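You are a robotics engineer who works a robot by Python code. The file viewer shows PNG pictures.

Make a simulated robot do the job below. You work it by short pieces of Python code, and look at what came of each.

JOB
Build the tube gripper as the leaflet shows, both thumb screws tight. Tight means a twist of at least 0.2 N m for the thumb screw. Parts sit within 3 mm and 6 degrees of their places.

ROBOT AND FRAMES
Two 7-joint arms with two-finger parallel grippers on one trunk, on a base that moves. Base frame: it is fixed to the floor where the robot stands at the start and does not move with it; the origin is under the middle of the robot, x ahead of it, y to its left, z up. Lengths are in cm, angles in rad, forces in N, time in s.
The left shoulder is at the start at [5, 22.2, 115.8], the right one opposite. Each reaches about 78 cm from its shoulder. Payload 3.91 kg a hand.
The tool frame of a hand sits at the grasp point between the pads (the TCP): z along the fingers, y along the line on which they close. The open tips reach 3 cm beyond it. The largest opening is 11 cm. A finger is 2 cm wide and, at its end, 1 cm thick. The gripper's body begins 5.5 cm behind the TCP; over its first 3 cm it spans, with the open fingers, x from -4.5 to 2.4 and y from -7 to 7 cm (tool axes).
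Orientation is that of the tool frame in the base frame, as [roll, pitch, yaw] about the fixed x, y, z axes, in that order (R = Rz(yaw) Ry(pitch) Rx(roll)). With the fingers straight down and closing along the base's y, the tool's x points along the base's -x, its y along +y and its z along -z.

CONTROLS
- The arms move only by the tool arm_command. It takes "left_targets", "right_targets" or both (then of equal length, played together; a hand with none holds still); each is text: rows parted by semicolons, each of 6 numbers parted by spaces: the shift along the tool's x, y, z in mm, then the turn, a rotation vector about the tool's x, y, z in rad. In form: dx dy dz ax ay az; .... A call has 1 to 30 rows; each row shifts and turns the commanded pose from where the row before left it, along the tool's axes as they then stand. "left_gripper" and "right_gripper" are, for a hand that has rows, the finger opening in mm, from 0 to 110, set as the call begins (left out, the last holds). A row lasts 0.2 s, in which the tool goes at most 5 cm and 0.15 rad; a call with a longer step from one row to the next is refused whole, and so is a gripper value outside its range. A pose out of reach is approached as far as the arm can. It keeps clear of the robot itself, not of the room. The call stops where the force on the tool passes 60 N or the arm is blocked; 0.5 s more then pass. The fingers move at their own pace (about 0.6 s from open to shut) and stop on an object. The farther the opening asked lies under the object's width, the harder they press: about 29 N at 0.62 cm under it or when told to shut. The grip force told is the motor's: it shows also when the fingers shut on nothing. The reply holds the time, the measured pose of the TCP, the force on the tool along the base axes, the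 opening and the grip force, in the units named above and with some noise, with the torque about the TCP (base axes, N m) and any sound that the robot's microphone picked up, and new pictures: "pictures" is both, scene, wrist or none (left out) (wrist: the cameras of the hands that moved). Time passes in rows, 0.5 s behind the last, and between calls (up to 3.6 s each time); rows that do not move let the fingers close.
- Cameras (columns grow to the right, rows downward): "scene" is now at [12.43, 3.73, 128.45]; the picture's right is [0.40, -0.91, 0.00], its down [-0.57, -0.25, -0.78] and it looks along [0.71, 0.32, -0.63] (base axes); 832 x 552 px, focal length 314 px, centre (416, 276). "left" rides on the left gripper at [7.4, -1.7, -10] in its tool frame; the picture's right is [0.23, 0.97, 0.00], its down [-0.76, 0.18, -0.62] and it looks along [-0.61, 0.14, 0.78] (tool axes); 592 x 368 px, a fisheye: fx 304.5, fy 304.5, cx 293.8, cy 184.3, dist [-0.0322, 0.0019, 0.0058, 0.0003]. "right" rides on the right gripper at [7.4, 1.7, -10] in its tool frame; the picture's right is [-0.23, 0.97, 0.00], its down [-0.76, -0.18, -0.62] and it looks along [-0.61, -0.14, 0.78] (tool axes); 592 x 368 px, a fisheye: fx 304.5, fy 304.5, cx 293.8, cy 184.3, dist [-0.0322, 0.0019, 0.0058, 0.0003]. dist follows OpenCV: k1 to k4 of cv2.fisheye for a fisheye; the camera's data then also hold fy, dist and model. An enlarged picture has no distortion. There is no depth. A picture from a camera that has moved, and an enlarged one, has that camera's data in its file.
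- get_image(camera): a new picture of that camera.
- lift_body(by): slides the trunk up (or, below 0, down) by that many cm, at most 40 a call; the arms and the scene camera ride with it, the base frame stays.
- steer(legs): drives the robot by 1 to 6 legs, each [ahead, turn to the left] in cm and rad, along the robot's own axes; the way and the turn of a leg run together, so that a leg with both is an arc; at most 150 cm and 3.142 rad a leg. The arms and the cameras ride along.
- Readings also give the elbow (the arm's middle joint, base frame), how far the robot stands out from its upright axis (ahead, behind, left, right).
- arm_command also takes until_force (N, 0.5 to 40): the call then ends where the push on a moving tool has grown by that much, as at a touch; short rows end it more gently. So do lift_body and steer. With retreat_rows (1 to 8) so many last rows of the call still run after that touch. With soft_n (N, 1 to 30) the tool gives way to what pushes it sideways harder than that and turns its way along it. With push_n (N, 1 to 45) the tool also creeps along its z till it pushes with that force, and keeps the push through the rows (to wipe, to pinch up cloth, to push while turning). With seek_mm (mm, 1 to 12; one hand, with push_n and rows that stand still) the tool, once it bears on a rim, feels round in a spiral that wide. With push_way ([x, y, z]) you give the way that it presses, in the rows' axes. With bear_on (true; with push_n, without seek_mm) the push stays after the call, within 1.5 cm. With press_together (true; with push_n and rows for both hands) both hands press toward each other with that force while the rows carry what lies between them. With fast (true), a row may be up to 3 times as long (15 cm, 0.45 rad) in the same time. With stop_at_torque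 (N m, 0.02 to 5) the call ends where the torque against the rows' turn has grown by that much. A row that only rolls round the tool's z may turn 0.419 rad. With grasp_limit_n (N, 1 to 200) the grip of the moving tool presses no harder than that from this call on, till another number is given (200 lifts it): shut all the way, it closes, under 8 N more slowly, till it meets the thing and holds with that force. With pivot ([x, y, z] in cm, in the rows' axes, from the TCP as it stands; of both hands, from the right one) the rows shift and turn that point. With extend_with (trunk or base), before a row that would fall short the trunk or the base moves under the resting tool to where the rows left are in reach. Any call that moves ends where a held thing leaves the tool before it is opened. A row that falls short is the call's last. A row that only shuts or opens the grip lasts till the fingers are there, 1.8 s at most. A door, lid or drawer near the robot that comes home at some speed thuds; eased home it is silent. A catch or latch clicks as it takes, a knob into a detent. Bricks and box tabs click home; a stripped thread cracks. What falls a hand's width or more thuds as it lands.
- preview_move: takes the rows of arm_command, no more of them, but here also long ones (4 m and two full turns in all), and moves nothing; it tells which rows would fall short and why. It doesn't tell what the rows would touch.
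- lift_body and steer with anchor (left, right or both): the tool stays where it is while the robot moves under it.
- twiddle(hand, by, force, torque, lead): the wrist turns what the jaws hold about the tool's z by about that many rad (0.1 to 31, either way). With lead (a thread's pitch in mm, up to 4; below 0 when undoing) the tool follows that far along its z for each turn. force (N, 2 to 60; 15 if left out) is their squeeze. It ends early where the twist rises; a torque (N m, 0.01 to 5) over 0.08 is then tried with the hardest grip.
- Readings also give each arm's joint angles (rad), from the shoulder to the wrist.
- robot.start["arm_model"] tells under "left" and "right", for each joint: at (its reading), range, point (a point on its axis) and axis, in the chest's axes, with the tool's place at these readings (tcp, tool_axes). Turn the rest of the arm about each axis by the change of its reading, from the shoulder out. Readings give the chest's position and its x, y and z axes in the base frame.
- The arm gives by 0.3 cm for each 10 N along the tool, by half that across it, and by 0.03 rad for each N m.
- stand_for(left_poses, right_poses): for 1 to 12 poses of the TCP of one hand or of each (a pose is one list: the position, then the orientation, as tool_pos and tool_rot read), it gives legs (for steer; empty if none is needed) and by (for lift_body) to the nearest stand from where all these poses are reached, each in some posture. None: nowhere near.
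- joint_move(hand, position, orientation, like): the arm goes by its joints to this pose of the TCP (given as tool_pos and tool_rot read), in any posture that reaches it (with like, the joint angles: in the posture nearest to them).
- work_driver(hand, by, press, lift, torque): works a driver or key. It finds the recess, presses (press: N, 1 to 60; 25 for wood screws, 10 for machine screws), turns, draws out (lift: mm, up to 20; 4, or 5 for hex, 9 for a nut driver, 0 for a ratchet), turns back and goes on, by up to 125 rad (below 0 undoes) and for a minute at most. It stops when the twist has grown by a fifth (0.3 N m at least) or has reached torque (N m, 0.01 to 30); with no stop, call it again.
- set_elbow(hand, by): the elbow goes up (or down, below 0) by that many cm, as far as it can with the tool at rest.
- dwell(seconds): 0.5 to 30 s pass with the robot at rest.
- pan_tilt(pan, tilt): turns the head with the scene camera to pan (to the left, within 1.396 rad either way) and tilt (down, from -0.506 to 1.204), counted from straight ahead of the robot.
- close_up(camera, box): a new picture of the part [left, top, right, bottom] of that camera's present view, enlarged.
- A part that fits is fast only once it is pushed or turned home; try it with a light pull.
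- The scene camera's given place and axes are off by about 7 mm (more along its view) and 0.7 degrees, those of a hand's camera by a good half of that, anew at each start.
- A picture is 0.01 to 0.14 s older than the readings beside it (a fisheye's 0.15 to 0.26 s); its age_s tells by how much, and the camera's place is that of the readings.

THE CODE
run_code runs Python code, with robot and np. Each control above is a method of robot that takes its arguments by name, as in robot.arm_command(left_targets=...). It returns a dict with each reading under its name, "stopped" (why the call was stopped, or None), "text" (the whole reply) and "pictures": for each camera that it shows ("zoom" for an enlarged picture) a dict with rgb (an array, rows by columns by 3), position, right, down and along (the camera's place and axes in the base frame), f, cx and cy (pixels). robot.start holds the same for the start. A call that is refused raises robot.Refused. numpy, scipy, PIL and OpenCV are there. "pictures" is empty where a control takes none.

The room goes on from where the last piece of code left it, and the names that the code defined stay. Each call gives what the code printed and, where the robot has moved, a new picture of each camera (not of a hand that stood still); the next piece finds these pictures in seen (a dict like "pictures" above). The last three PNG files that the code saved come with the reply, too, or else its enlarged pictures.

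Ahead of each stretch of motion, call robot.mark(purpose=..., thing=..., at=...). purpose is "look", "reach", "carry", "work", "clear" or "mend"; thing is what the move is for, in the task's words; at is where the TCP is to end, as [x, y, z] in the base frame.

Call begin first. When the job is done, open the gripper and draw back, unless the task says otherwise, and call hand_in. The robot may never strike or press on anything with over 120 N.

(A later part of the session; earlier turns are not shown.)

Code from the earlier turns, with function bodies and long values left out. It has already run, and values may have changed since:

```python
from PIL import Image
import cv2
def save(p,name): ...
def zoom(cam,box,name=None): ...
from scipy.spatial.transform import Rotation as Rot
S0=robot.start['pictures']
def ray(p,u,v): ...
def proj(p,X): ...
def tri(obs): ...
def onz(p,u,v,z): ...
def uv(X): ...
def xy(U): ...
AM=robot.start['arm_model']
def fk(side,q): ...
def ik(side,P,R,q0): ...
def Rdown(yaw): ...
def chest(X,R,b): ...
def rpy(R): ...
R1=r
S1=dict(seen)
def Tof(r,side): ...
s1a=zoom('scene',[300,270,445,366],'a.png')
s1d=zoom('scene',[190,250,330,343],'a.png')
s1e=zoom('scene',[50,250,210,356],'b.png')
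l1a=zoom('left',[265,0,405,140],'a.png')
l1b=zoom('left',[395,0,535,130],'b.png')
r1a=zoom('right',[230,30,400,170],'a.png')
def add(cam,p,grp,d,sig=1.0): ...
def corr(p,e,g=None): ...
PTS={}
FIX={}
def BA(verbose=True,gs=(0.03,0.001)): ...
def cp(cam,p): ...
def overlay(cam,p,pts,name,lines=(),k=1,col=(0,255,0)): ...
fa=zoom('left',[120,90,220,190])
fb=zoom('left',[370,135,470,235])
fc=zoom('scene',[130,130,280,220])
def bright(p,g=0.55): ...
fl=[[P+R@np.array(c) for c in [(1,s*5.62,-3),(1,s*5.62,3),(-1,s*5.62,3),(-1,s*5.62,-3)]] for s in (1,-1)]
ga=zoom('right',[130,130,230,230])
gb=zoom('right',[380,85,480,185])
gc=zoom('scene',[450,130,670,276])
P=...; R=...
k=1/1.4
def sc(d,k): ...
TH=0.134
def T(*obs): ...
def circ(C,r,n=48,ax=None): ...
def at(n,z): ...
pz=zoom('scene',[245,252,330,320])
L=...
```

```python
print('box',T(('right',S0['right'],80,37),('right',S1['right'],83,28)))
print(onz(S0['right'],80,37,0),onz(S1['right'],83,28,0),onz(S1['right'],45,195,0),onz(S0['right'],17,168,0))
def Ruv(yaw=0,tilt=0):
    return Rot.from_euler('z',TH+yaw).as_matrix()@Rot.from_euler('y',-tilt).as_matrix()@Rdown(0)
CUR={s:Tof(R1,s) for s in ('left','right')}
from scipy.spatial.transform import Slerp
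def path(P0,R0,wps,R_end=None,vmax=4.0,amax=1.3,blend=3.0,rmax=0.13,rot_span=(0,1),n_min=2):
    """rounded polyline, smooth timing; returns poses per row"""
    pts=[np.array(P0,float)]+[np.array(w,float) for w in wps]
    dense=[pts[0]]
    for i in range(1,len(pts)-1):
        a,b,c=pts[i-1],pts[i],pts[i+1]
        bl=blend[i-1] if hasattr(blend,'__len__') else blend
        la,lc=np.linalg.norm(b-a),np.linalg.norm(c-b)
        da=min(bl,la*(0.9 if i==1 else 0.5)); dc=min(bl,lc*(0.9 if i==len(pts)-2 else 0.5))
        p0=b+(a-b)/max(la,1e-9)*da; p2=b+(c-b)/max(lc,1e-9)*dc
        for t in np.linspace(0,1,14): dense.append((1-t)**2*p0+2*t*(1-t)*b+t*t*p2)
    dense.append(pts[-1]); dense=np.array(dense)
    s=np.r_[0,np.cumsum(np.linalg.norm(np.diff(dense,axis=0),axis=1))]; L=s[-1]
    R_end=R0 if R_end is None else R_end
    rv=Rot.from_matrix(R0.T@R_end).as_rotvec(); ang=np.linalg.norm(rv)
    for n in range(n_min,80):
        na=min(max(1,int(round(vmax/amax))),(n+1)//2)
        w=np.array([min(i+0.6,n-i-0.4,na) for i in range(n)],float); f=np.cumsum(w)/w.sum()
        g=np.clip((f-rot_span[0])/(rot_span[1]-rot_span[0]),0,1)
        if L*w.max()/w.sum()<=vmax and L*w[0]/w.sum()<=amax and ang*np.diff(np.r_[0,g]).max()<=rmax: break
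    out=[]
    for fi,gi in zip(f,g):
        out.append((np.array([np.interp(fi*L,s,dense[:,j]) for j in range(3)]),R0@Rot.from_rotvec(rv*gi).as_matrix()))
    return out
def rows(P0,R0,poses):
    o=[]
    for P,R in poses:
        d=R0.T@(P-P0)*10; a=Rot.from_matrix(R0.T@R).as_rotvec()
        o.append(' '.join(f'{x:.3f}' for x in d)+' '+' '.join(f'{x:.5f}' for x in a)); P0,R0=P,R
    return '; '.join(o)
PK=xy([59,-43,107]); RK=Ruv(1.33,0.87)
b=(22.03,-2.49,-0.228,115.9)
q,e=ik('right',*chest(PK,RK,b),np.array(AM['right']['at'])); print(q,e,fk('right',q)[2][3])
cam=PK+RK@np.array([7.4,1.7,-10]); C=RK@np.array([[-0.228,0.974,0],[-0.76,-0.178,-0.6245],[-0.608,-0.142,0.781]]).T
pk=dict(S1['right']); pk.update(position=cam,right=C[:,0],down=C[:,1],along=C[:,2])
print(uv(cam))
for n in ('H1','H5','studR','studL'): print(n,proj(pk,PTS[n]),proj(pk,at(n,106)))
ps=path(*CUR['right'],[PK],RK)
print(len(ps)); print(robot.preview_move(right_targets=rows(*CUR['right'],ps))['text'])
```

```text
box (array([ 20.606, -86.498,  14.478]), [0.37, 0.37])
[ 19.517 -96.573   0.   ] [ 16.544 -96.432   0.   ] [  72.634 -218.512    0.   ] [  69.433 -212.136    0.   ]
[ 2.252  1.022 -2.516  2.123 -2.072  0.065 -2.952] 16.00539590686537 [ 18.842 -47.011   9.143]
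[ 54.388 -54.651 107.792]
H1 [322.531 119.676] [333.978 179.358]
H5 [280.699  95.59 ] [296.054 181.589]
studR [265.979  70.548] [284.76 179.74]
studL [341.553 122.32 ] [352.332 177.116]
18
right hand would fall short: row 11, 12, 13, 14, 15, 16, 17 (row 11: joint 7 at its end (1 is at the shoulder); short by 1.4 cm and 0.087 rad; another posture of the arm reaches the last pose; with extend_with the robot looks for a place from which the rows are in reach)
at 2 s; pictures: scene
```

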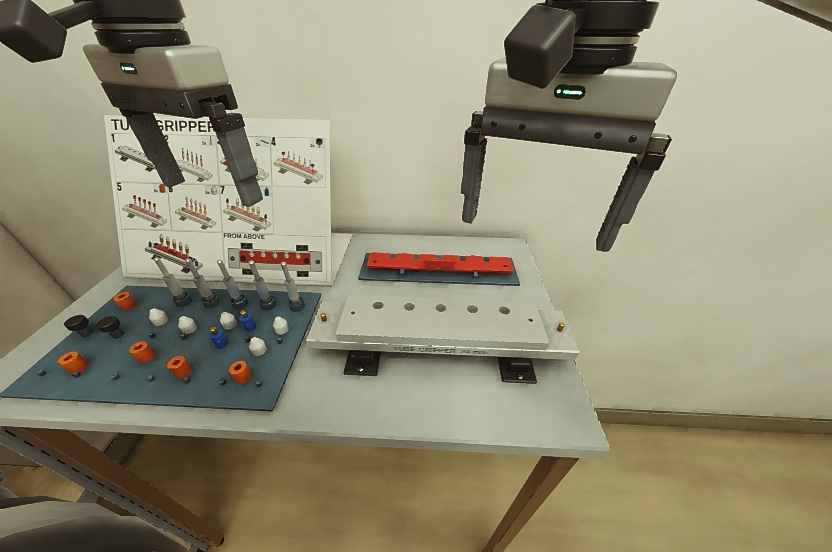

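```python
Ctool={'right':np.array([[-0.228,0.974,0],[-0.76,-0.178,-0.6245],[-0.608,-0.142,0.781]]).T,'left':np.array([[0.228,0.974,0],[-0.761,0.178,-0.6234],[-0.607,0.142,0.782]]).T}
q0=np.array(AM['right']['at'])
def campose(camU,tgtU,roll,px=(300,130)):
    cam=xy(camU); d=xy(tgtU)-cam; d/=np.linalg.norm(d)
    pp=dict(S1['right']); C=Ctool['right']; pp.update(position=np.zeros(3),right=C[:,0],down=C[:,1],along=C[:,2])
    dt=ray(pp,*px)[1]
    Ra=Rot.align_vectors([d],[RK@dt])[0].as_matrix()@RK
    R=Rot.from_rotvec(d*roll).as_matrix()@Ra
    return cam-R@np.array([7.4,1.7,-10]),R
for camU in ([55,-53,107],[50,-48,107]):
  for roll in (-2.4,-2,-1.6,-1.2,-0.8,-0.4,0.4,0.8,1.2,1.6):
    P,R=campose(camU,[68,-10,99],roll)
    q=q0
    for Pi,Ri in path(*CUR['right'],[P],R)[::3]+[(P,R)]:
        q,e=ik('right',*chest(Pi,Ri,b),q)
    print(camU,roll,uv(P).round(1),q.round(2),round(e,2),fk('right',q)[2][3].round(0),Rot.from_matrix(CUR['right'][1].T@R).magnitude().round(2))
```

```text
Traceback (most recent call last):
  File "code20", line 16, in <module>
    print(camU,roll,uv(P).round(1),q.round(2),round(e,2),fk('right',q)[2][3].round(0),Rot.from_matrix(CUR['right'][1].T@R).magnitude().round(2))
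                                                                                      ^^^^^^^^^^^^^^^^^^^^^^^^^^^^^^^^^^^^^^^^^^^^^^^^^^^^^^
AttributeError: 'float' object has no attribute 'round'
at 2 s; pictures: none, as the robot has not moved
```

```python
for camU in ([55,-53,107],[50,-48,107]):
  for roll in (-2.4,-2,-1.6,-1.2,-0.8,-0.4,0.4,0.8,1.2,1.6):
    P,R=campose(camU,[68,-10,99],roll)
    q=q0
    for Pi,Ri in path(*CUR['right'],[P],R)[::3]+[(P,R)]:
        q,e=ik('right',*chest(Pi,Ri,b),q)
    print(camU,roll,uv(P).round(1),q.round(2),round(e,2),fk('right',q)[2][3].round(0),round(Rot.from_matrix(CUR['right'][1].T@R).magnitude(),2))
```

```text
[55, -53, 107] -2.4 [ 56.9 -41.  103.9] [ 0.65  1.19 -0.91  1.72  0.01  0.86 -1.22] 0.0 [ 14. -49.  -9.] 2.78
[55, -53, 107] -2 [ 56.7 -40.8 104.6] [ 0.83  1.32 -1.08  1.87 -0.05  0.65 -0.76] 0.0 [ 12. -51.  -5.] 3.07
[55, -53, 107] -1.6 [ 56.8 -40.7 105.3] [ 2.28  1.01 -2.52  1.83 -2.81 -0.54 -2.95] 13.81 [ 19. -47.  10.] 2.93
[55, -53, 107] -1.2 [ 57.2 -40.7 106. ] [ 2.21  1.02 -2.52  1.79 -2.81 -0.62 -2.95] 7.63 [ 19. -47.   9.] 2.65
[55, -53, 107] -0.8 [ 57.7 -40.8 106.5] [ 2.14  1.02 -2.52  1.75 -2.81 -0.69 -2.93] 6.09 [ 20. -47.   8.] 2.37
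[55, -53, 107] -0.4 [ 58.5 -40.9 106.7] [ 2.08  0.85 -2.52  1.5  -2.81 -1.01 -2.46] 7.7 [ 24. -44.   9.] 2.12
[55, -53, 107] 0.4 [ 59.8 -41.4 106.3] [ 0.86  0.49 -0.13  1.71 -1.37  1.96 -2.95] 14.49 [ 26. -36. -16.] 1.71
[55, -53, 107] 0.8 [ 60.2 -41.7 105.7] [ 0.86  0.49 -0.18  1.45 -1.23  1.96 -2.95] 10.18 [ 26. -36. -16.] 1.59
[55, -53, 107] 1.2 [ 60.4 -41.8 104.9] [ 0.91  0.53 -0.34  1.19 -1.04  1.96 -2.95] 6.05 [ 27. -37. -14.] 1.54
[55, -53, 107] 1.6 [ 60.2 -41.9 104.2] [ 1.04  0.58 -0.7   0.91 -0.72  1.96 -2.95] 2.52 [ 28. -38. -12.] 1.57
[50, -48, 107] -2.4 [ 53.6 -36.5 103.7] [ 0.32  1.29 -0.7   2.05  0.19  0.56 -1.52] 0.0 [  9. -50.  -9.] 2.85
[50, -48, 107] -2 [ 53.5 -36.2 104.4] [ 2.55  0.64 -2.52  2.46 -2.81  0.68 -2.95] 18.03 [ 20. -39.  19.] 3.14
[50, -48, 107] -1.6 [ 53.6 -36.1 105.1] [ 2.48  0.92 -2.52  2.45 -2.81  0.47 -2.95] 12.64 [ 18. -45.  14.] 2.84
[50, -48, 107] -1.2 [ 53.9 -36.1 105.8] [ 2.34  1.09 -2.52  2.27 -2.81  0.06 -2.95] 7.4 [ 17. -48.   9.] 2.55
[50, -48, 107] -0.8 [ 54.5 -36.3 106.3] [ 2.23  1.16 -2.52  2.18 -2.81 -0.15 -2.95] 5.7 [ 16. -49.   7.] 2.27
[50, -48, 107] -0.4 [ 55.2 -36.6 106.6] [ 2.27  1.08 -2.52  2.25 -2.4   0.03 -2.95] 8.9 [ 18. -48.   8.] 2.01
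[50, -48, 107] 0.4 [ 56.4 -37.3 106.2] [ 0.78  0.47 -0.11  1.9  -1.43  1.96 -2.95] 10.34 [ 25. -35. -18.] 1.6
[50, -48, 107] 0.8 [ 56.8 -37.6 105.6] [ 0.75  0.45 -0.1   1.65 -1.3   1.96 -2.95] 6.1 [ 25. -35. -18.] 1.49
[50, -48, 107] 1.2 [ 57.  -37.8 104.9] [ 0.76  0.47 -0.18  1.39 -1.14  1.96 -2.95] 1.8 [ 25. -35. -18.] 1.46
[50, -48, 107] 1.6 [ 56.8 -37.9 104.1] [ 0.88  0.71 -0.68  1.25 -0.68  1.74 -2.95] 0.0 [ 24. -41. -14.] 1.52
at 2 s; pictures: none, as the robot has not moved
```

```python
for camU in ([55,-52,107],[50,-48,107]):
 for px in ((480,130),(460,70)):
  for roll in (0,0.4,0.8,1.2,1.6):
    P,R=campose(camU,[68,-10,99],roll,px)
    q=q0
    for Pi,Ri in path(*CUR['right'],[P],R)[::3]+[(P,R)]:
        q,e=ik('right',*chest(Pi,Ri,b),q)
    print(camU,px,roll,uv(P).round(1),q.round(2),round(e,2),fk('right',q)[2][3].round(0),round(Rot.from_matrix(CUR['right'][1].T@R).magnitude(),2))
```

```text
[55, -52, 107] (480, 130) 0 [ 65.1 -44.6 105.9] [ 2.29  0.9  -2.52  1.94 -1.76  0.19 -2.95] 7.32 [ 21. -45.  12.] 1.43
[55, -52, 107] (480, 130) 0.4 [ 64.6 -45.  103. ] [ 1.51  0.98 -1.41  1.79 -1.57  1.08 -2.95] 9.28 [ 23. -46.  -1.] 1.17
[55, -52, 107] (480, 130) 0.8 [ 63.2 -45.  100.5] [ 1.05  0.68 -0.63  1.47 -1.57  1.78 -2.95] 7.64 [ 27. -40. -11.] 1.01
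[55, -52, 107] (480, 130) 1.2 [ 60.8 -44.7  98.7] [ 1.06  0.62 -0.66  1.2  -1.4   1.96 -2.95] 4.65 [ 28. -39. -11.] 0.97
[55, -52, 107] (480, 130) 1.6 [ 58.1 -43.9  97.9] [ 1.25  0.67 -1.17  0.96 -0.95  1.96 -2.95] 2.43 [ 28. -39.  -7.] 1.08
[55, -52, 107] (460, 70) 0 [ 64.7 -44.2 108.3] [ 2.28  0.98 -2.52  1.96 -1.76  0.01 -2.95] 8.0 [ 19. -46.  10.] 1.54
[55, -52, 107] (460, 70) 0.4 [ 65.2 -44.9 105.4] [ 1.28  0.99 -1.08  1.8  -1.57  1.06 -2.95] 9.33 [ 22. -46.  -4.] 1.27
[55, -52, 107] (460, 70) 0.8 [ 64.5 -45.2 102.4] [ 0.98  0.66 -0.49  1.47 -1.57  1.69 -2.95] 7.07 [ 26. -40. -12.] 1.06
[55, -52, 107] (460, 70) 1.2 [ 62.8 -45.2  99.9] [ 0.98  0.53 -0.39  1.17 -1.55  1.96 -2.95] 3.77 [ 28. -37. -13.] 0.96
[55, -52, 107] (460, 70) 1.6 [ 60.3 -44.7  98.2] [ 1.16  0.61 -0.88  0.87 -1.14  1.96 -2.95] 0.91 [ 29. -38.  -9.] 1.02
[50, -48, 107] (480, 130) 0 [ 61. -42. 106.] [ 2.38  1.   -2.52  2.08 -1.7   0.33 -2.95] 3.95 [ 18. -47.  11.] 1.33
[50, -48, 107] (480, 130) 0.4 [ 60.6 -42.5 103.1] [ 1.35  1.05 -1.2   1.91 -1.57  1.15 -2.95] 5.28 [ 21. -47.  -3.] 1.07
[50, -48, 107] (480, 130) 0.8 [ 59.2 -42.3 100.5] [ 0.91  0.73 -0.51  1.64 -1.57  1.77 -2.95] 3.43 [ 24. -41. -13.] 0.9
[50, -48, 107] (480, 130) 1.2 [ 56.9 -41.7  98.7] [ 0.9   0.65 -0.51  1.37 -1.42  1.96 -2.95] 0.18 [ 25. -39. -14.] 0.89
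[50, -48, 107] (480, 130) 1.6 [ 54.3 -40.6  97.8] [ 1.1   0.81 -1.04  1.26 -0.93  1.83 -2.83] 0.0 [ 25. -43.  -9.] 1.02
[50, -48, 107] (460, 70) 0 [ 60.7 -41.5 108.5] [ 2.38  1.09 -2.52  2.11 -1.74  0.16 -2.95] 4.56 [ 16. -48.  10.] 1.47
[50, -48, 107] (460, 70) 0.4 [ 61.1 -42.4 105.6] [ 1.18  1.09 -0.99  1.95 -1.57  1.03 -2.95] 5.51 [ 20. -48.  -5.] 1.19
[50, -48, 107] (460, 70) 0.8 [ 60.5 -42.7 102.6] [ 0.83  0.73 -0.39  1.67 -1.57  1.64 -2.95] 3.24 [ 23. -41. -14.] 0.98
[50, -48, 107] (460, 70) 1.2 [ 58.9 -42.5 100.1] [ 0.88  0.71 -0.49  1.41 -1.37  1.76 -2.95] 0.0 [ 24. -41. -13.] 0.9
[50, -48, 107] (460, 70) 1.6 [ 56.5 -41.7  98.3] [ 1.08  0.86 -1.    1.31 -0.94  1.66 -2.81] 0.0 [ 24. -44.  -9.] 0.98
at 2 s; pictures: none, as the robot has not moved
```

```python
PK,RK2=campose([50,-48.5,107],[68,-10,99],1.45,(460,90)); print(uv(PK))
ps=path(*CUR['right'],[xy([59,-30,114]),PK],RK2,blend=10)
print(len(ps)); print(robot.preview_move(right_targets=rows(*CUR['right'],ps))['text'])
RA=Ruv(0)
def atU(n,z,du=0,dv=0): return xy(uv(at(n,z))+[du,dv,0])
pl=[(at('P5',104),RA),(at('P5',95.2),RA),(at('P5',103),RA),(at('H1',103),RA),(at('H3',103),RA),(at('H5',103),RA),(at('H5',99.4),RA),(at('studR',99.4),RA)]
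print(robot.preview_move(left_targets=rows(*CUR['left'],pl))['text'])
q,e=ik('left',*chest(at('P5',104),RA,b),np.array([1.3,1.0,-1.25,1.5,1.6,-1.6,0.8])); print(q,e,fk('left',q)[2][3])
```

```text
[ 56.82  -41.936  98.751]
11
every row is in reach
left hand would fall short: row 6, 7, 8 (row 6: joint 1, 2 at its end (1 is at the shoulder); short by 9.3 cm and 0.0 rad; the last pose is in reach with the trunk moved by 5.0 cm; with extend_with the robot looks for a place from which the rows are in reach)
[ 1.437  1.281 -1.175  1.784  1.59  -1.84   0.861] 6.161744367997003e-05 [15.293 50.218 -0.602]
at 2 s; pictures: scene
```

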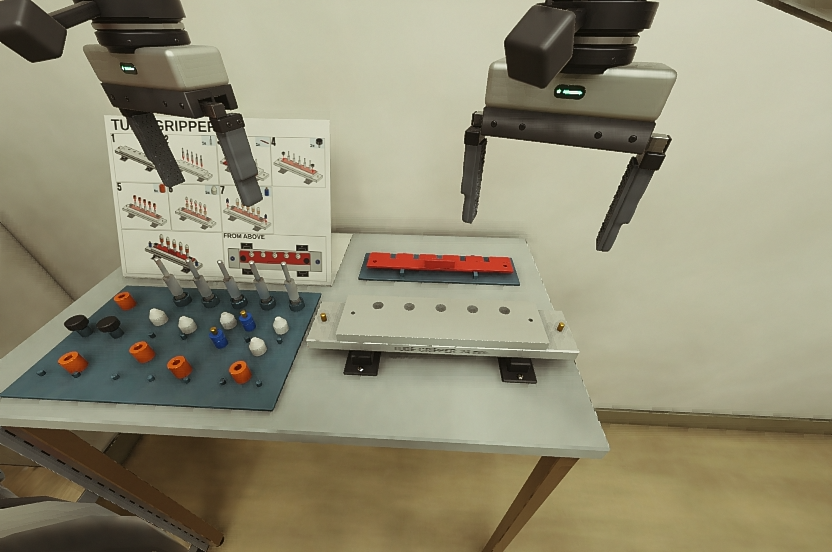

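```python
qL=np.array(R1['left_joint angles'])
def tochest_inv(p): return Rot.from_euler('z',b[2]).as_matrix()@p+np.array([b[0],b[1],b[3]])
for tgt in (at('P5',105),):
  for seed in ([1.3,1.0,-1.25,1.5,1.6,-1.6,0.8],[1.7,1.0,-1.6,1.5,1.8,-1.6,0.8]):
    q,e=ik('left',*chest(tgt,RA,b),np.array(seed)); print(q,e)
    for t in np.linspace(0,1,9):
        p,Rr,pts=fk('left',qL+(q-qL)*t); print(uv(tochest_inv(p)).round(1),np.degrees(np.arccos(-Rr[2,2])).round(0),uv(tochest_inv(pts[3])).round(0))
```

```text
[ 1.458  1.273 -1.166  1.775  1.599 -1.868  0.862] 6.006358088789121e-05
[ 66.   17.7 116.4] 0.0 [ 45.  37. 132.]
[ 66.4  21.6 115.2] 3.0 [ 43.  39. 129.]
[ 66.7  24.1 113.2] 5.0 [ 43.  41. 125.]
[ 67.2  25.2 110.7] 8.0 [ 43.  41. 122.]
[ 68.   25.  108.3] 9.0 [ 44.  42. 119.]
[ 69.1  23.6 106.3] 10.0 [ 46.  41. 117.]
[ 70.4  21.5 105. ] 8.0 [ 48.  40. 115.]
[ 71.8  18.9 104.6] 5.0 [ 51.  38. 115.]
code24:7: RuntimeWarning: invalid value encountered in arccos
  p,Rr,pts=fk('left',qL+(q-qL)*t); print(uv(tochest_inv(p)).round(1),np.degrees(np.arccos(-Rr[2,2])).round(0),uv(tochest_inv(pts[3])).round(0))
[ 73.2  16.4 105. ] nan [ 54.  36. 116.]
[ 1.801  1.293 -1.579  1.775  1.677 -1.767  0.855] 7.25454574082938e-05
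[ 66.   17.7 116.4] 0.0 [ 45.  37. 132.]
[ 66.3  22.  115.1] 4.0 [ 43.  39. 129.]
[ 66.5  24.6 112.7] 7.0 [ 42.  41. 125.]
[ 67.   25.4 110. ] 11.0 [ 42.  42. 122.]
[ 67.8  24.7 107.3] 13.0 [ 44.  42. 119.]
[ 69.   22.8 105.4] 13.0 [ 46.  41. 117.]
[ 70.3  20.4 104.2] 11.0 [ 48.  40. 116.]
[ 71.7  18.1 104.1] 7.0 [ 51.  38. 116.]
[ 73.2  16.4 105. ] nan [ 53.  36. 118.]
at 2 s; pictures: none, as the robot has not moved
```

```python
LOG=[]
def upd(r):
    global LAST
    LAST=r
    for s_ in ('left','right'): CUR[s_]=Tof(r,s_)
    return r
def brief(r,side='left'):
    P,R=Tof(r,side); e=Rot.from_matrix(R@RA.T).as_rotvec()
    extra=[l for l in r['text'].split('\n') if not l.startswith(('time_s','left_','right_','trunk','robot x','stands out','chest','head pan'))]
    print('t',r['time_s'],'U',uv(P).round(2),'rot',e.round(3),'F',uv(r[side+'_contact_force']).round(1),'M',r[side+'_wrist_torque'],'w',r[side+'_grip_width'],'g',r[side+'_gripper_force'],'stop',r['stopped'],extra)
robot.mark(purpose='clear',thing='right hand out of the way of the base plate',at=list(PK))
r=upd(robot.arm_command(right_targets=rows(*CUR['right'],ps),right_gripper=6)); brief(r,'right')
robot.mark(purpose='reach',thing='first pin',at=list(at('P5',95.2)))
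q,e=ik('left',*chest(at('P5',105),RA,b),np.array([1.45,1.0,-1.3,1.5,1.65,-1.6,0.8]))
r=upd(robot.joint_move(hand='left',position=list(at('P5',105)),orientation=rpy(RA),like=list(q))); brief(r); print(r['text'])
```

```text
t 4.7 U [ 56.51 -42.11  98.74] rot [ 0.906  0.215 -0.11 ] F [ 0.1 -0.   0.9] M [-0.03, -0.01, -0.01] w 0.62 g 0.1 stop None ["right joints allow a turn about the tool's z of: [6.283, 0.0]"]
t 8.3 U [ 73.16  16.34 105.05] rot [-0.003 -0.001 -0.002] F [ 1.5 -0.2  0. ] M [-0.01, 0.06, -0.01] w 11.0 g 0.1 stop None []
time_s: 8.3
left_tool_pos: [70.32, 25.97, 105.05]
left_tool_rot: [-3.138, 0.001, -3.01]
left_contact_force: [1.5, 0.0, 0.0]
left_wrist_torque: [-0.01, 0.06, -0.01]
left_grip_width: 11.0
left_gripper_force: 0.1
left_joint angles: [1.405, 1.274, -1.122, 1.782, 1.585, -1.861, 0.86]
left_elbow: [48.7, 42.93, 115.97]
right_tool_pos: [61.63, -33.87, 98.95]
right_tool_rot: [2.221, -0.123, -3.064]
right_contact_force: [0.7, -1.3, 0.9]
right_wrist_torque: [-0.04, 0.01, 0.03]
right_grip_width: 0.62
right_gripper_force: 0.1
right_joint angles: [1.176, 0.888, -1.147, 1.311, -0.908, 1.623, -2.974]
right_elbow: [35.61, -51.04, 109.75]
trunk travel left (down, up): [-40.9, 7.4]
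robot x, y, heading: [22.21, -2.78, -0.226]
stands out: [56.6, 29.3, 56.6, 50.9]
chest position: [22.15, -2.55, 116.66]
chest axes: [[0.974, -0.2264, -0.0004], [0.2264, 0.974, 0.0], [0.0004, -0.0001, 1.0]]
head pan, tilt: [0.417, 0.677]
at 8 s; pictures: scene, right, left
```

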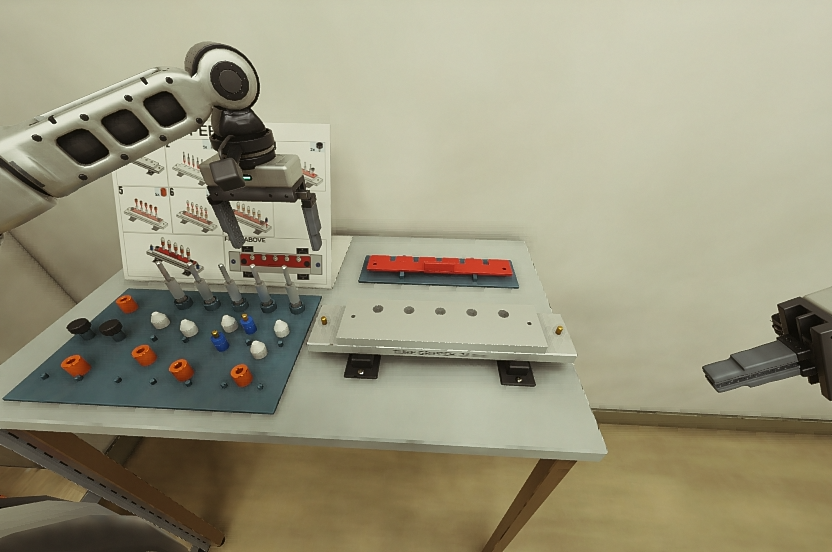

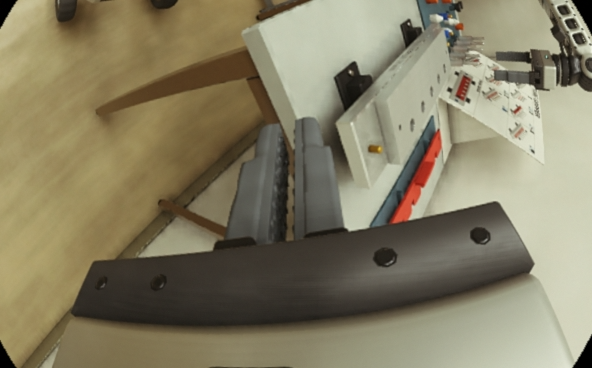

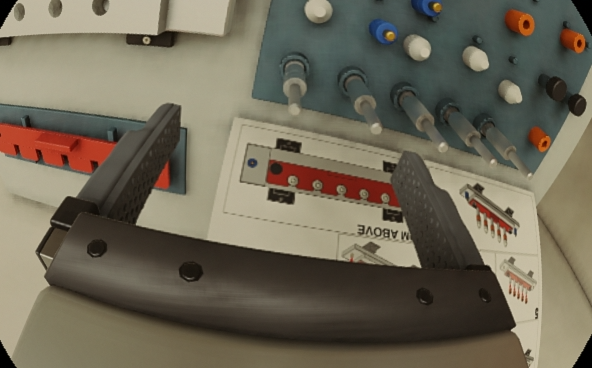

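```python
SZ={'scene':(832,552),'left':(592,368),'right':(592,368)}
def campic(cam):
    return robot.get_image(camera=cam)['pictures'][cam]
def look(cam,X,hw,size=(800,800),g=0.75,full=None):
    """enlarged picture about X (half width hw cm), re-aimed and upright; keeps the link to the raw picture"""
    f=full or campic(cam); q=cp(cam,f); X=np.array(X,float)
    d=X-q['position']; D=np.linalg.norm(d); d/=D
    rt=np.cross(d,[0,0,1.]); rt/=np.linalg.norm(rt); dn=np.cross(d,rt)
    hh=hw*size[1]/size[0]
    c=np.array([proj(q,X+a*hw*rt+b_*hh*dn) for a in (-1,0,1) for b_ in (-1,0,1)])
    W,H=SZ[cam]; box=[max(0,c[:,0].min()),max(0,c[:,1].min()),min(W,c[:,0].max()),min(H,c[:,1].max())]
    p=zoom(cam,[int(box[0]),int(box[1]),int(np.ceil(box[2])),int(np.ceil(box[3]))]); z=cp(cam,p)
    fv=size[0]/2/(hw/D); Kv=np.array([[fv,0,size[0]/2],[0,fv,size[1]/2],[0,0,1]]); Kz=np.array([[z['f'],0,z['cx']],[0,z['f'],z['cy']],[0,0,1]])
    Hm=Kz@np.array([z['right'],z['down'],z['along']])@np.array([rt,dn,d]).T@np.linalg.inv(Kv)
    im=cv2.warpPerspective(np.asarray(bright(p,g)['rgb']),Hm,size,flags=cv2.INTER_CUBIC|cv2.WARP_INVERSE_MAP)
    return dict(rgb=im,position=z['position'],right=rt,down=dn,along=d,f=fv,cx=size[0]/2,cy=size[1]/2,src=p,H=Hm,cam=cam)
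def raw(v,u_,v_):
    w=v['H']@np.array([u_,v_,1.]); return w[0]/w[2],w[1]/w[2]
def draw(v,lines=(),pts=(),col=(0,255,0)):
    im=np.ascontiguousarray(v['rgb']).copy(); q=cp(v['cam'],v['src']); Hi=np.linalg.inv(v['H'])
    def pr(X):
        w=Hi@np.r_[proj(q,X),1]; return w[:2]/w[2]
    for L in lines:
        cv2.polylines(im,[np.round(np.array([pr(X) for X in L])*16).astype(np.int32)],False,col,1,cv2.LINE_AA,4)
    for X in pts:
        u_,v_=pr(X); cv2.drawMarker(im,(int(round(u_)),int(round(v_))),col,cv2.MARKER_CROSS,9,1)
    return im
def show(name,*ims):
    h=max(i.shape[0] for i in ims)
    Image.fromarray(np.hstack([np.pad(i,((0,h-i.shape[0]),(0,4),(0,0))) for i in ims])).save(name)
def addv(v,grp,d,sig=1.0): add(v['cam'],v['src'],grp,{k:raw(v,*p) for k,p in d.items()},sig)
def plate_lines():
    return [circ(PTS[h],0.84) for h in ('H1','H2','H3','H4','H5')]+[circ(PTS[h],0.33) for h in ('sL','sR')]+[circ(PTS[h],0.3) for h in ('studL','studR')]
va=look('right',PTS['H4'],9,(1000,700))
show('a.png',draw(va,plate_lines(),[PTS[n] for n in ('cFL','cFR','cBL','cBR','P1','P2','P3','P4','P5','B1','B2')]))
vb=look('left',at('P4',95),8,(1000,800))
show('b.png',draw(vb,[circ(at(n,z),r_) for n in ('P5','P4','P3') for z,r_ in ((98.44,0.28),(94.68,0.78))]))
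vc=look('left',at('W3',91),7,(1000,700))
show('c.png',draw(vc,[],[PTS[n] for n in ('W1','W2','W3','W4','W5','B1','B2')]))
```

```text
at 8 s; pictures: a.png, b.png, c.png
```

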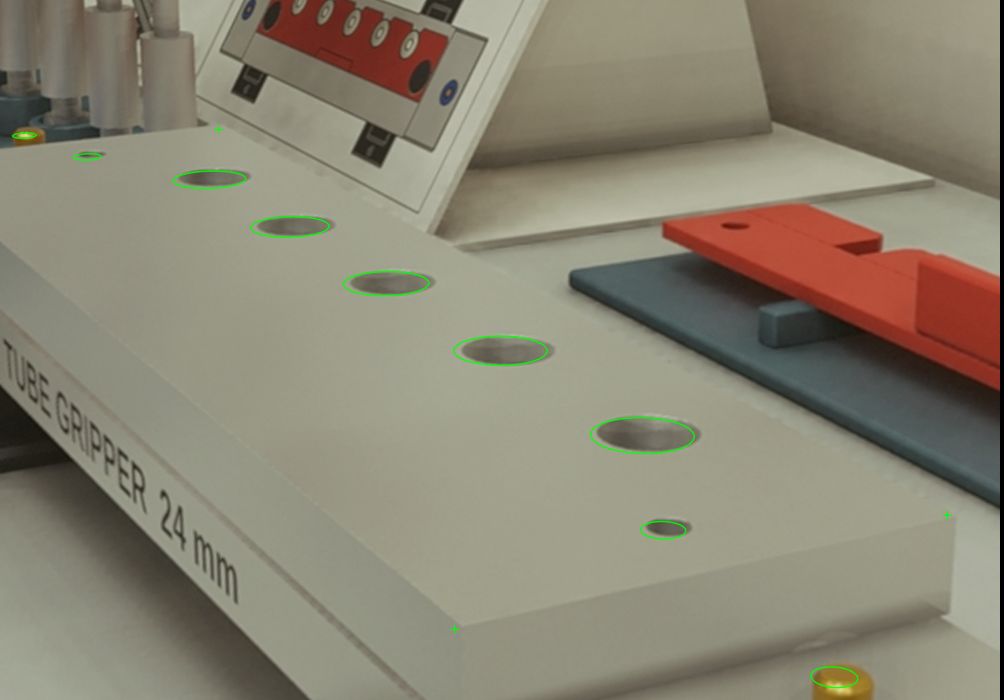

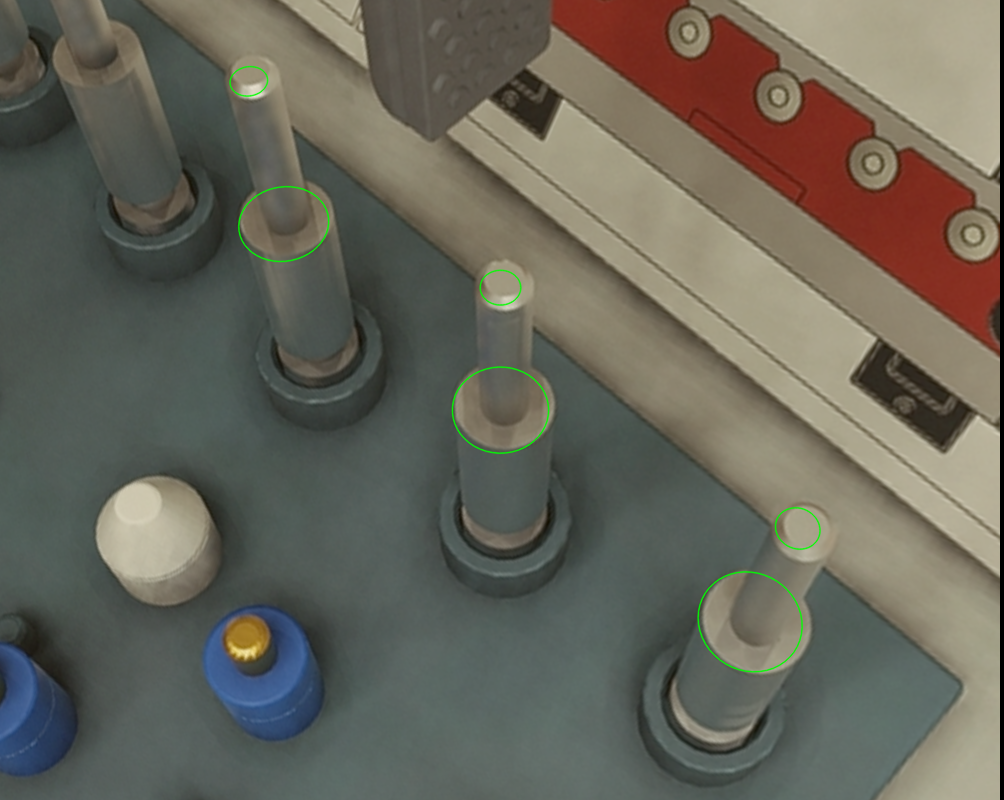

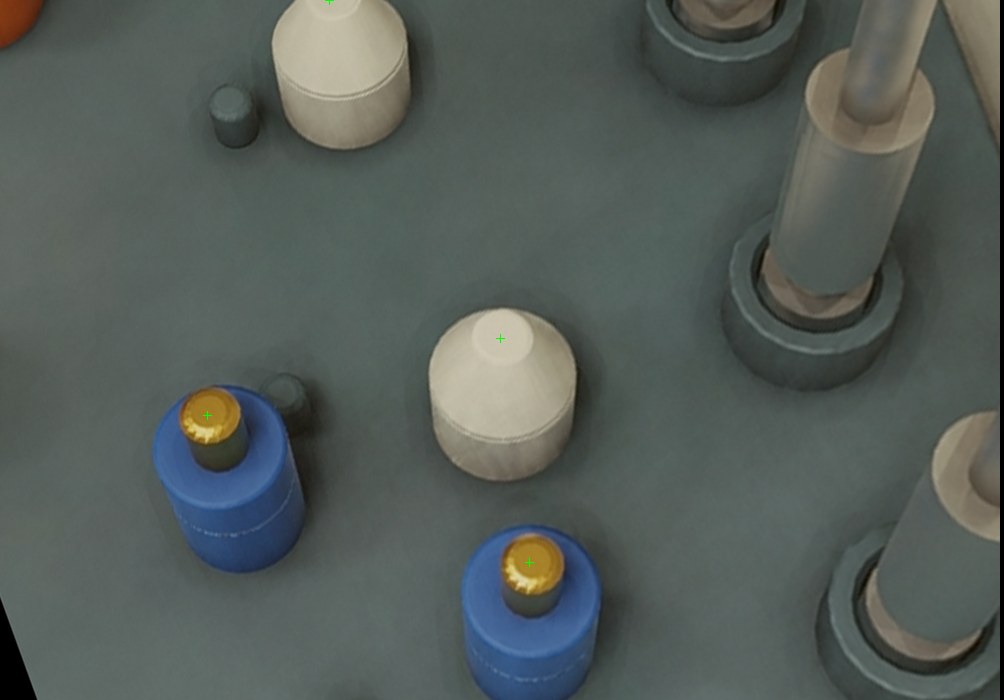

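```python
addv(va,'r2',{'H1':(214,177.5),'H2':(294.5,225),'H3':(391.5,281.5),'H4':(506,349.5),'H5':(649,432.5),'sR':(667.5,527.5),'sL':(91,154.5),'cFR':(462,627),'studR':(842,673)})
addv(vb,'l2',{'P3':(254,77),'P4':(504.5,284),'P5':(804,526),'W3':(137,503),'B2':(247,635)})
addv(vc,'l2',{'W3':(503,336),'B1':(211,411),'B2':(533,560)})
BA(False)
for n in ('H1','H2','H3','H4','H5','sL','sR','studL','studR','P1','P2','P3','P4','P5'): print(n,uv(PTS[n]))
```

```text
scene [ 0.2    0.261 -0.179] [-0.247  0.41  -0.051] sd [0.07  0.079 0.058] [0.102 0.084 0.072]
left [ 0.001 -0.282  0.324] [-0.107 -0.094  0.237] sd [0.044 0.045 0.055] [0.109 0.085 0.086]
right [0.137 0.174 0.063] [ 0.029 -0.399 -0.177] sd [0.051 0.047 0.06 ] [0.09  0.091 0.081]
rms 0.4905989758459943 [('s1', 'T2', array([-1.7,  1.4])), ('l1', 'T1', array([-1.3,  1.6])), ('l1', 'T2', array([-2. ,  1.9])), ('s1', 'fL11', array([-5.4,  1.9]))]
H1 [68.662  0.872 94.305]
H2 [68.637 -3.965 94.325]
H3 [68.639 -8.812 94.324]
H4 [ 68.631 -13.653  94.327]
H5 [ 68.664 -18.5    94.294]
sL [66.866  4.395 94.312]
sR [ 66.852 -22.015  94.289]
studL [66.672  8.984 93.928]
studR [ 66.629 -26.616  93.975]
P1 [73.167 37.146 98.478]
P2 [73.184 31.967 98.414]
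P3 [73.212 26.798 98.413]
P4 [73.2   21.569 98.406]
P5 [73.228 16.384 98.419]
at 8 s; pictures: none, as the robot has not moved
```

```python
for rr,pp in ((robot.start,S0['left']),(R1,S1['left']),(LAST,seen['left'])):
    P,R=Tof(rr,'left'); print(R.T@(pp['position']-P), R.T@pp['along'], R.T@pp['right'])
VC=-8.81; ZP=94.31
HU={f'H{i+1}':np.array([68.645,VC+4.843*(2-i),ZP]) for i in range(5)}
HU.update(sL=np.array([66.86,VC+13.205,ZP]),sR=np.array([66.86,VC-13.205,ZP]),studL=np.array([66.65,VC+17.8,93.95]),studR=np.array([66.65,VC-17.8,93.95]))
def U(n,z,du=0,dv=0):
    a=HU[n] if n in HU else uv(PTS[n]); return np.array([a[0]+du,a[1]+dv,z])
def go(wpsU,R=None,grip=None,hold=0,pre=0,side='left',quiet=False,**kw):
    pk={k:kw.pop(k) for k in list(kw) if k in ('vmax','amax','blend','rmax','rot_span','n_min')}
    P0,R0=CUR[side]; R=RA if R is None else R
    ps=[(P0,R0)]*pre+path(P0,R0,[xy(w) for w in wpsU],R,**pk); ps+= [ps[-1]]*hold
    a={side+'_targets':rows(P0,R0,ps)}
    if grip is not None: a[side+'_gripper']=grip
    r=upd(robot.arm_command(**a,**kw)); LOG.append(r['text'])
    if not quiet: brief(r,side)
    return r
def grip(w,n=1,side='left',**kw):
    r=upd(robot.arm_command(**{side+'_targets':'; '.join(['0 0 0 0 0 0']*n),side+'_gripper':w},**kw)); brief(r,side); return r
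def mark(p,t,Uu): robot.mark(purpose=p,thing=t,at=[float(x) for x in xy(Uu)])
mark('reach','first pin',U('P5',95.2))
r=go([U('P5',95.2)],grip=32,vmax=1.6,amax=0.5)
err=uv(CUR['left'][0])-U('P5',95.2)
if np.abs(err).max()<0.15 and not r['stopped']: grip(0)
```

```text
[ 7.371 -1.692 -9.979] [-0.607  0.142  0.782] [ 0.227  0.974 -0.   ]
[  7.335  -1.664 -10.037] [-0.606  0.141  0.782] [0.227 0.974 0.   ]
[  7.253  -1.789 -10.161] [-0.608  0.143  0.781] [ 0.229  0.974 -0.001]
t 10.4 U [73.27 16.43 95.04] rot [-0.002  0.003  0.001] F [-0.3 -0.3  0.2] M [0.05, -0.01, -0.02] w 3.23 g 0.1 stop None ["left joints allow a turn about the tool's z of: [3.84, -2.094]"]
at 10 s; pictures: scene, left
```

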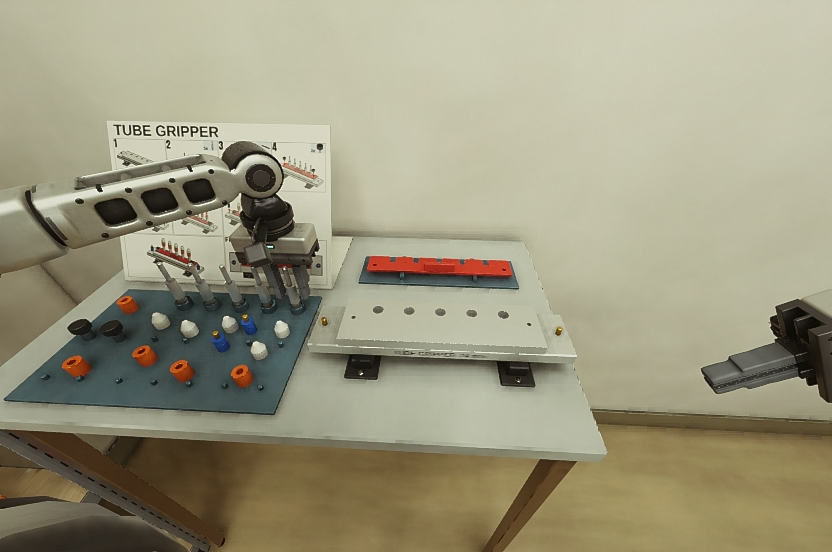

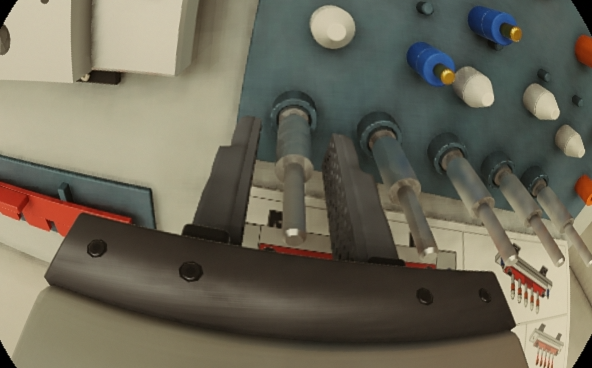

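```python
MT={'left':np.array([7.36,-1.69,-10.0]),'right':np.array([7.36,1.69,-10.0])}
Ctool['left']=np.array([[0.2275,0.9738,0],[-0.7614,0.1779,-0.6234],[-0.607,0.1418,0.7819]]).T
def now(side='left'):
    p=campic(side); C=np.array([p['right'],p['down'],p['along']]).T
    R=C@np.linalg.inv(Ctool[side]); Uu,_,Vt=np.linalg.svd(R); R=Uu@Vt
    return np.array(p['position'])-R@MT[side],R
P,R=now(); print(uv(P),Rot.from_matrix(R@RA.T).as_rotvec())
def pinlines(top,ax=np.array([0,0,1.])):
    return [circ(top-ax*d,r_) for d,r_ in ((0,0.28),(3.73,0.78),(7.7,0.78),(8.35,0.78))]
vb=look('left',at('P5',94),5)
show('a.png',draw(vb,pinlines(PTS['P5'])))
mark('reach','first pin',U('P5',95.05))
r=grip(0)
P,R=now(); print(uv(P),Rot.from_matrix(R@RA.T).as_rotvec())
vb=look('left',at('P5',94),5)
show('b.png',draw(vb,pinlines(PTS['P5'])))
```

```text
[73.276 16.426 95.135] [-0.002  0.001 -0.   ]
t 11.0 U [73.26 16.42 95.05] rot [ 0.006  0.003 -0.001] F [-0.9 -0.3  0.5] M [0.01, 0.02, 0.03] w 1.51 g 29.6 stop None ["left joints allow a turn about the tool's z of: [3.84, -2.094]"]
[73.296 16.46  95.095] [ 0.007  0.002 -0.   ]
at 11 s; pictures: scene, left, a.png, b.png
```

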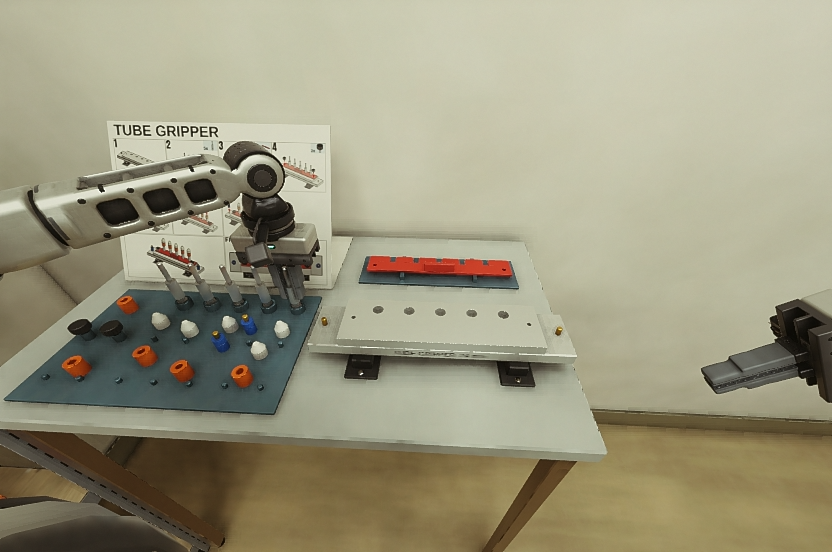

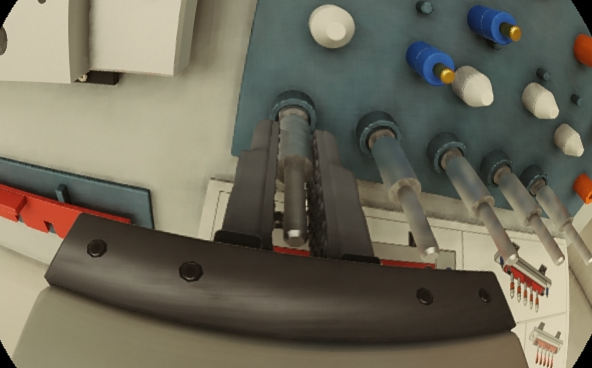

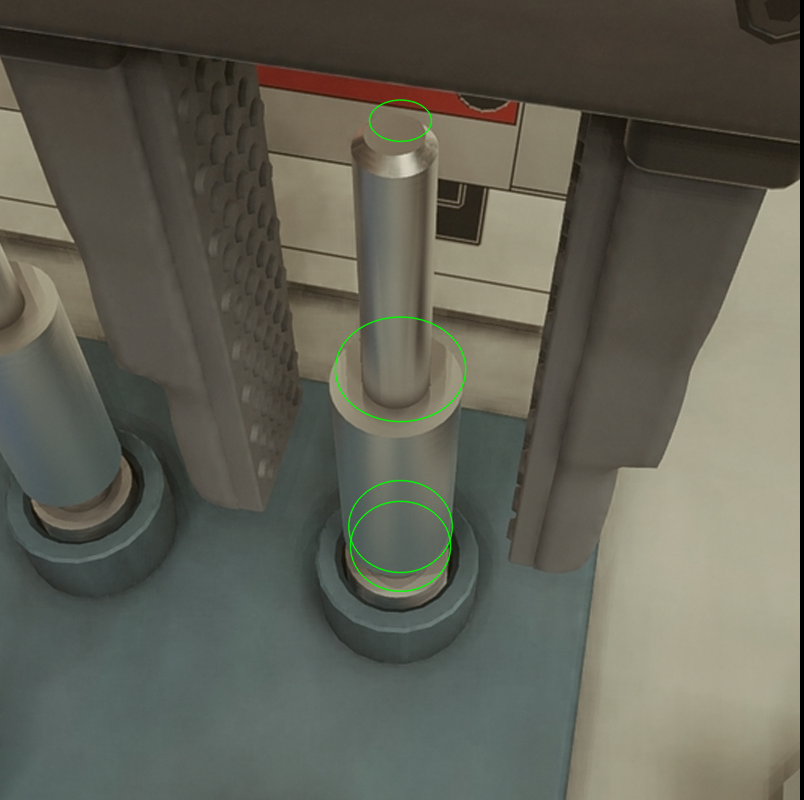

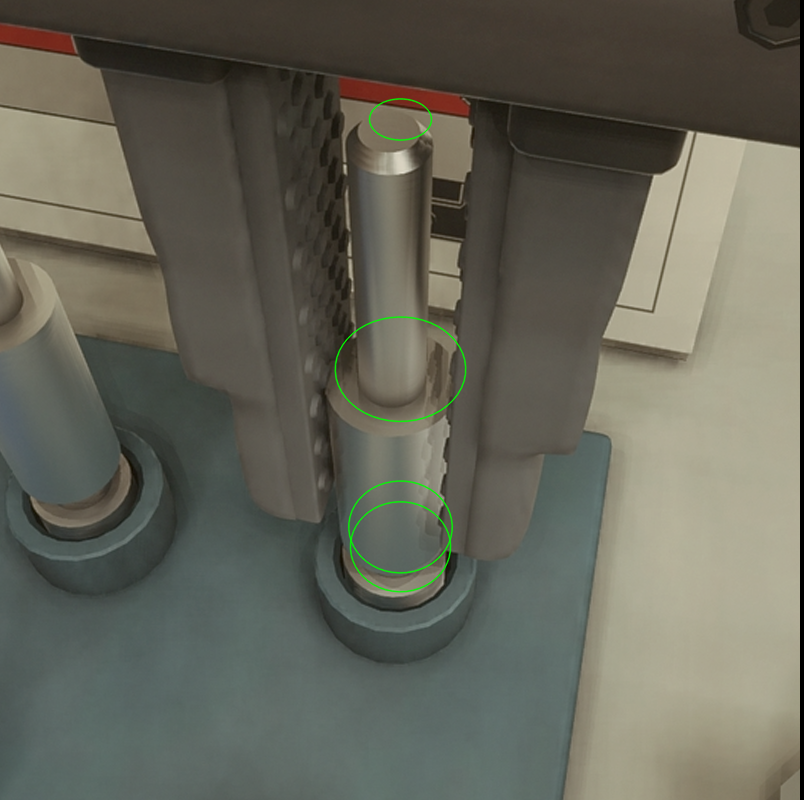

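```python
CUR['left']=now()
mark('carry','first pin into the base plate',U('H5',99.3))
r=go([U('P5',103.6),U('H5',103.6),U('H5',101.3)],blend=[4,2],vmax=4.5,amax=1.2)
def check(X,lines,hw=3.5,cams=('scene','right','left'),size=(560,700),name='a.png'):
    vs=[look(c,X,hw,size) for c in cams]
    show(name,*[draw(v,lines) for v in vs]); return vs
P,R=now(); print(uv(P),Rot.from_matrix(R@RA.T).as_rotvec())
foot=P+R@np.array([0,0,6.45]); print('foot',uv(foot),HU['H5'])
vs=check(xy(U('H5',95.5)),[circ(xy(HU['H5']),0.84),circ(foot,0.78),circ(foot-1.45*R[:,2],0.78)],hw=2.5)
```

```text
t 14.3 U [ 68.65 -18.59 101.53] rot [-0.002 -0.001  0.002] F [ 0.2  0.7 -1.7] M [0.0, -0.01, 0.0] w 1.5 g 29.1 stop None ["left joints allow a turn about the tool's z of: [4.363, -1.396]"]
[ 68.679 -18.521 101.568] [-0.001  0.001 -0.001]
foot [ 68.669 -18.525  95.118] [ 68.645 -18.496  94.31 ]
at 14 s; pictures: scene, left, a.png
```

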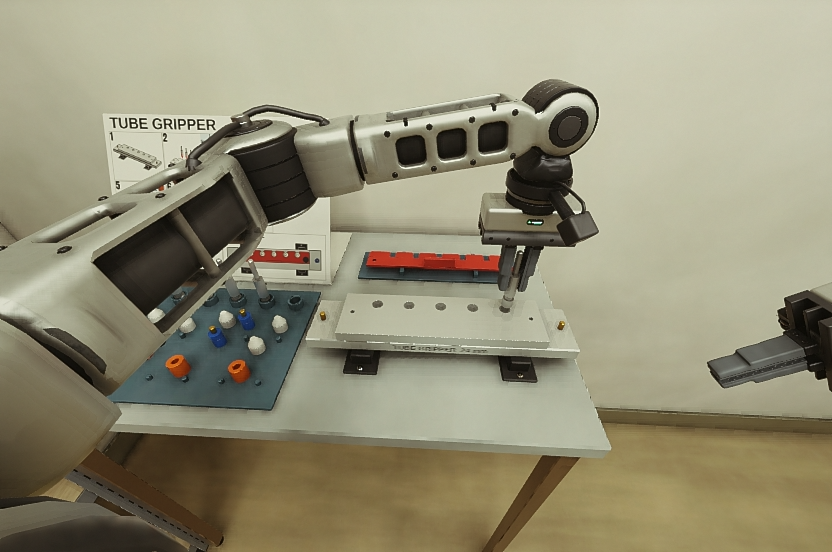

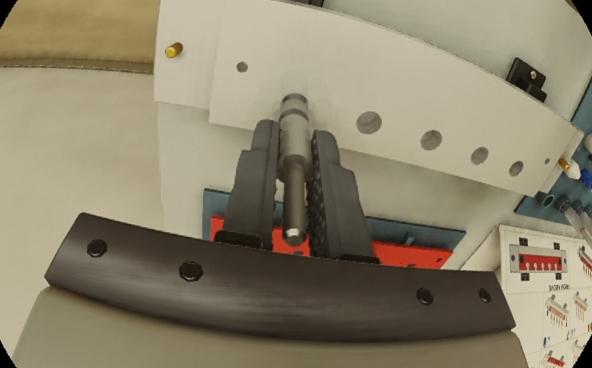

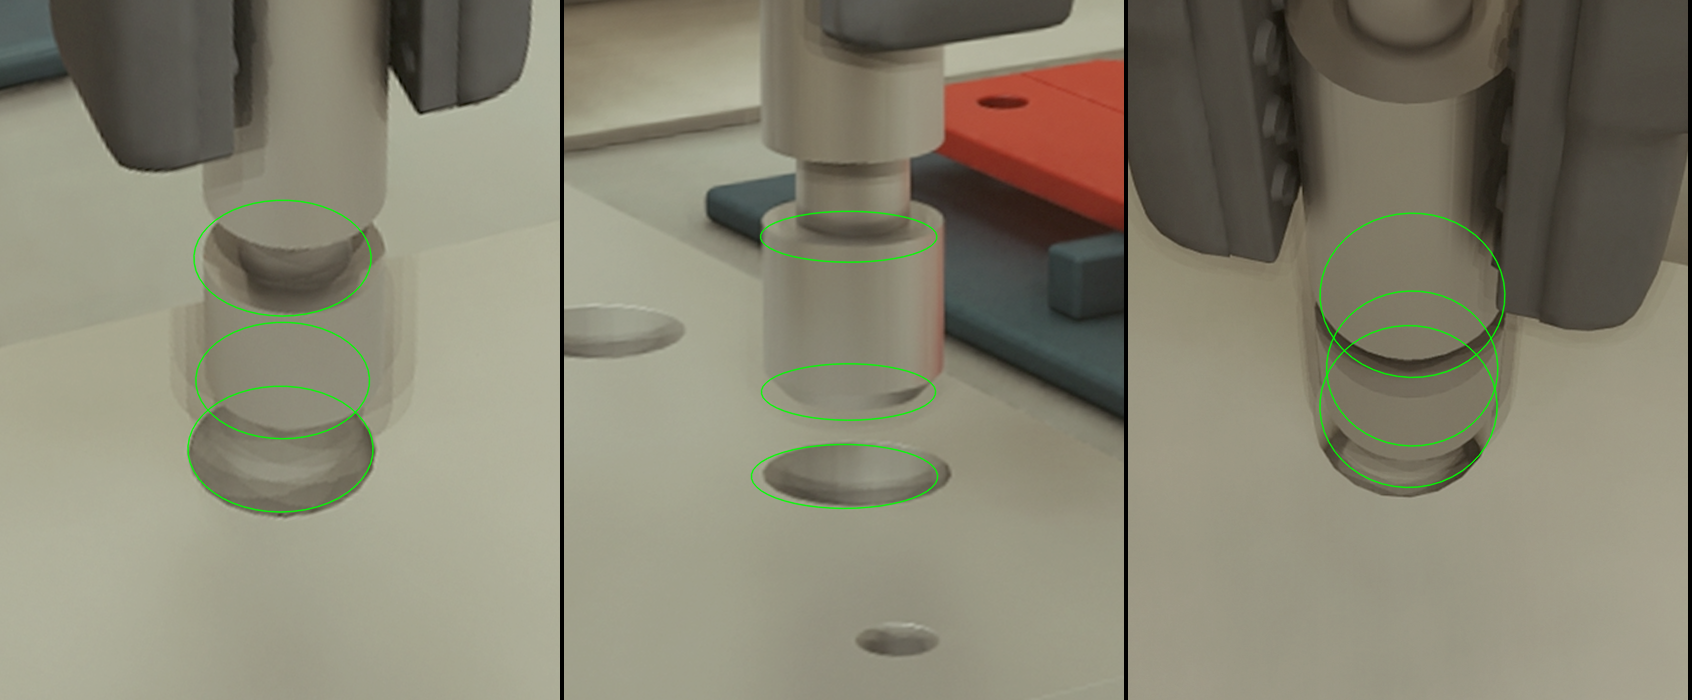

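```python
def rel(vs,xs):
    A=[];y=[]
    for v,x in zip(vs,xs):
        if x is None: continue
        A.append(uv(v['right'])[:2]); y.append((x[0]-x[1])/v['f']*v['D'])
    return np.linalg.lstsq(np.array(A),np.array(y),rcond=None)[0]
_look=look
def look(cam,X,hw,size=(800,800),g=0.75,full=None):
    v=_look(cam,X,hw,size,g,full); v['D']=size[0]/2/v['f']; v['D']=hw/v['D']; return v
for v in vs: v['D']=2.5/(280/v['f'])
d=rel(vs,[(294,281),(853,857),(1411,1405)]); print(d)
CUR['left']=now(); p=uv(CUR['left'][0]); t=p[:2]-d
r=go([[t[0],t[1],p[2]-0.45],[t[0],t[1],98.7]],vmax=0.4,amax=0.25,blend=0.1,until_force=6)
P,R=now(); print(uv(P),Rot.from_matrix(R@RA.T).as_rotvec())
vs=check(xy(U('H5',95.5)),[circ(xy(HU['H5']),0.84)],hw=2.5)
```

```text
[-0.098 -0.084]
t 16.9 U [ 68.72 -18.32  99.06] rot [-0.002 -0.001  0.002] F [ 0.1 -0.4  0. ] M [0.0, -0.01, -0.03] w 1.5 g 29.0 stop stopped in row 10 (left hand): the force on the tool changed by as much as was asked; the commanded pose now lies on the row's line, as far along as the tool got ["left joints allow a turn about the tool's z of: [4.363, -1.571]", "stopped in row 10 (left hand): the force on the tool changed by as much as was asked; the commanded pose now lies on the row's line, as far along as the tool got"]
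[ 68.715 -18.408  99.147] [-0.001  0.    -0.   ]
at 17 s; pictures: scene, left, a.png
```

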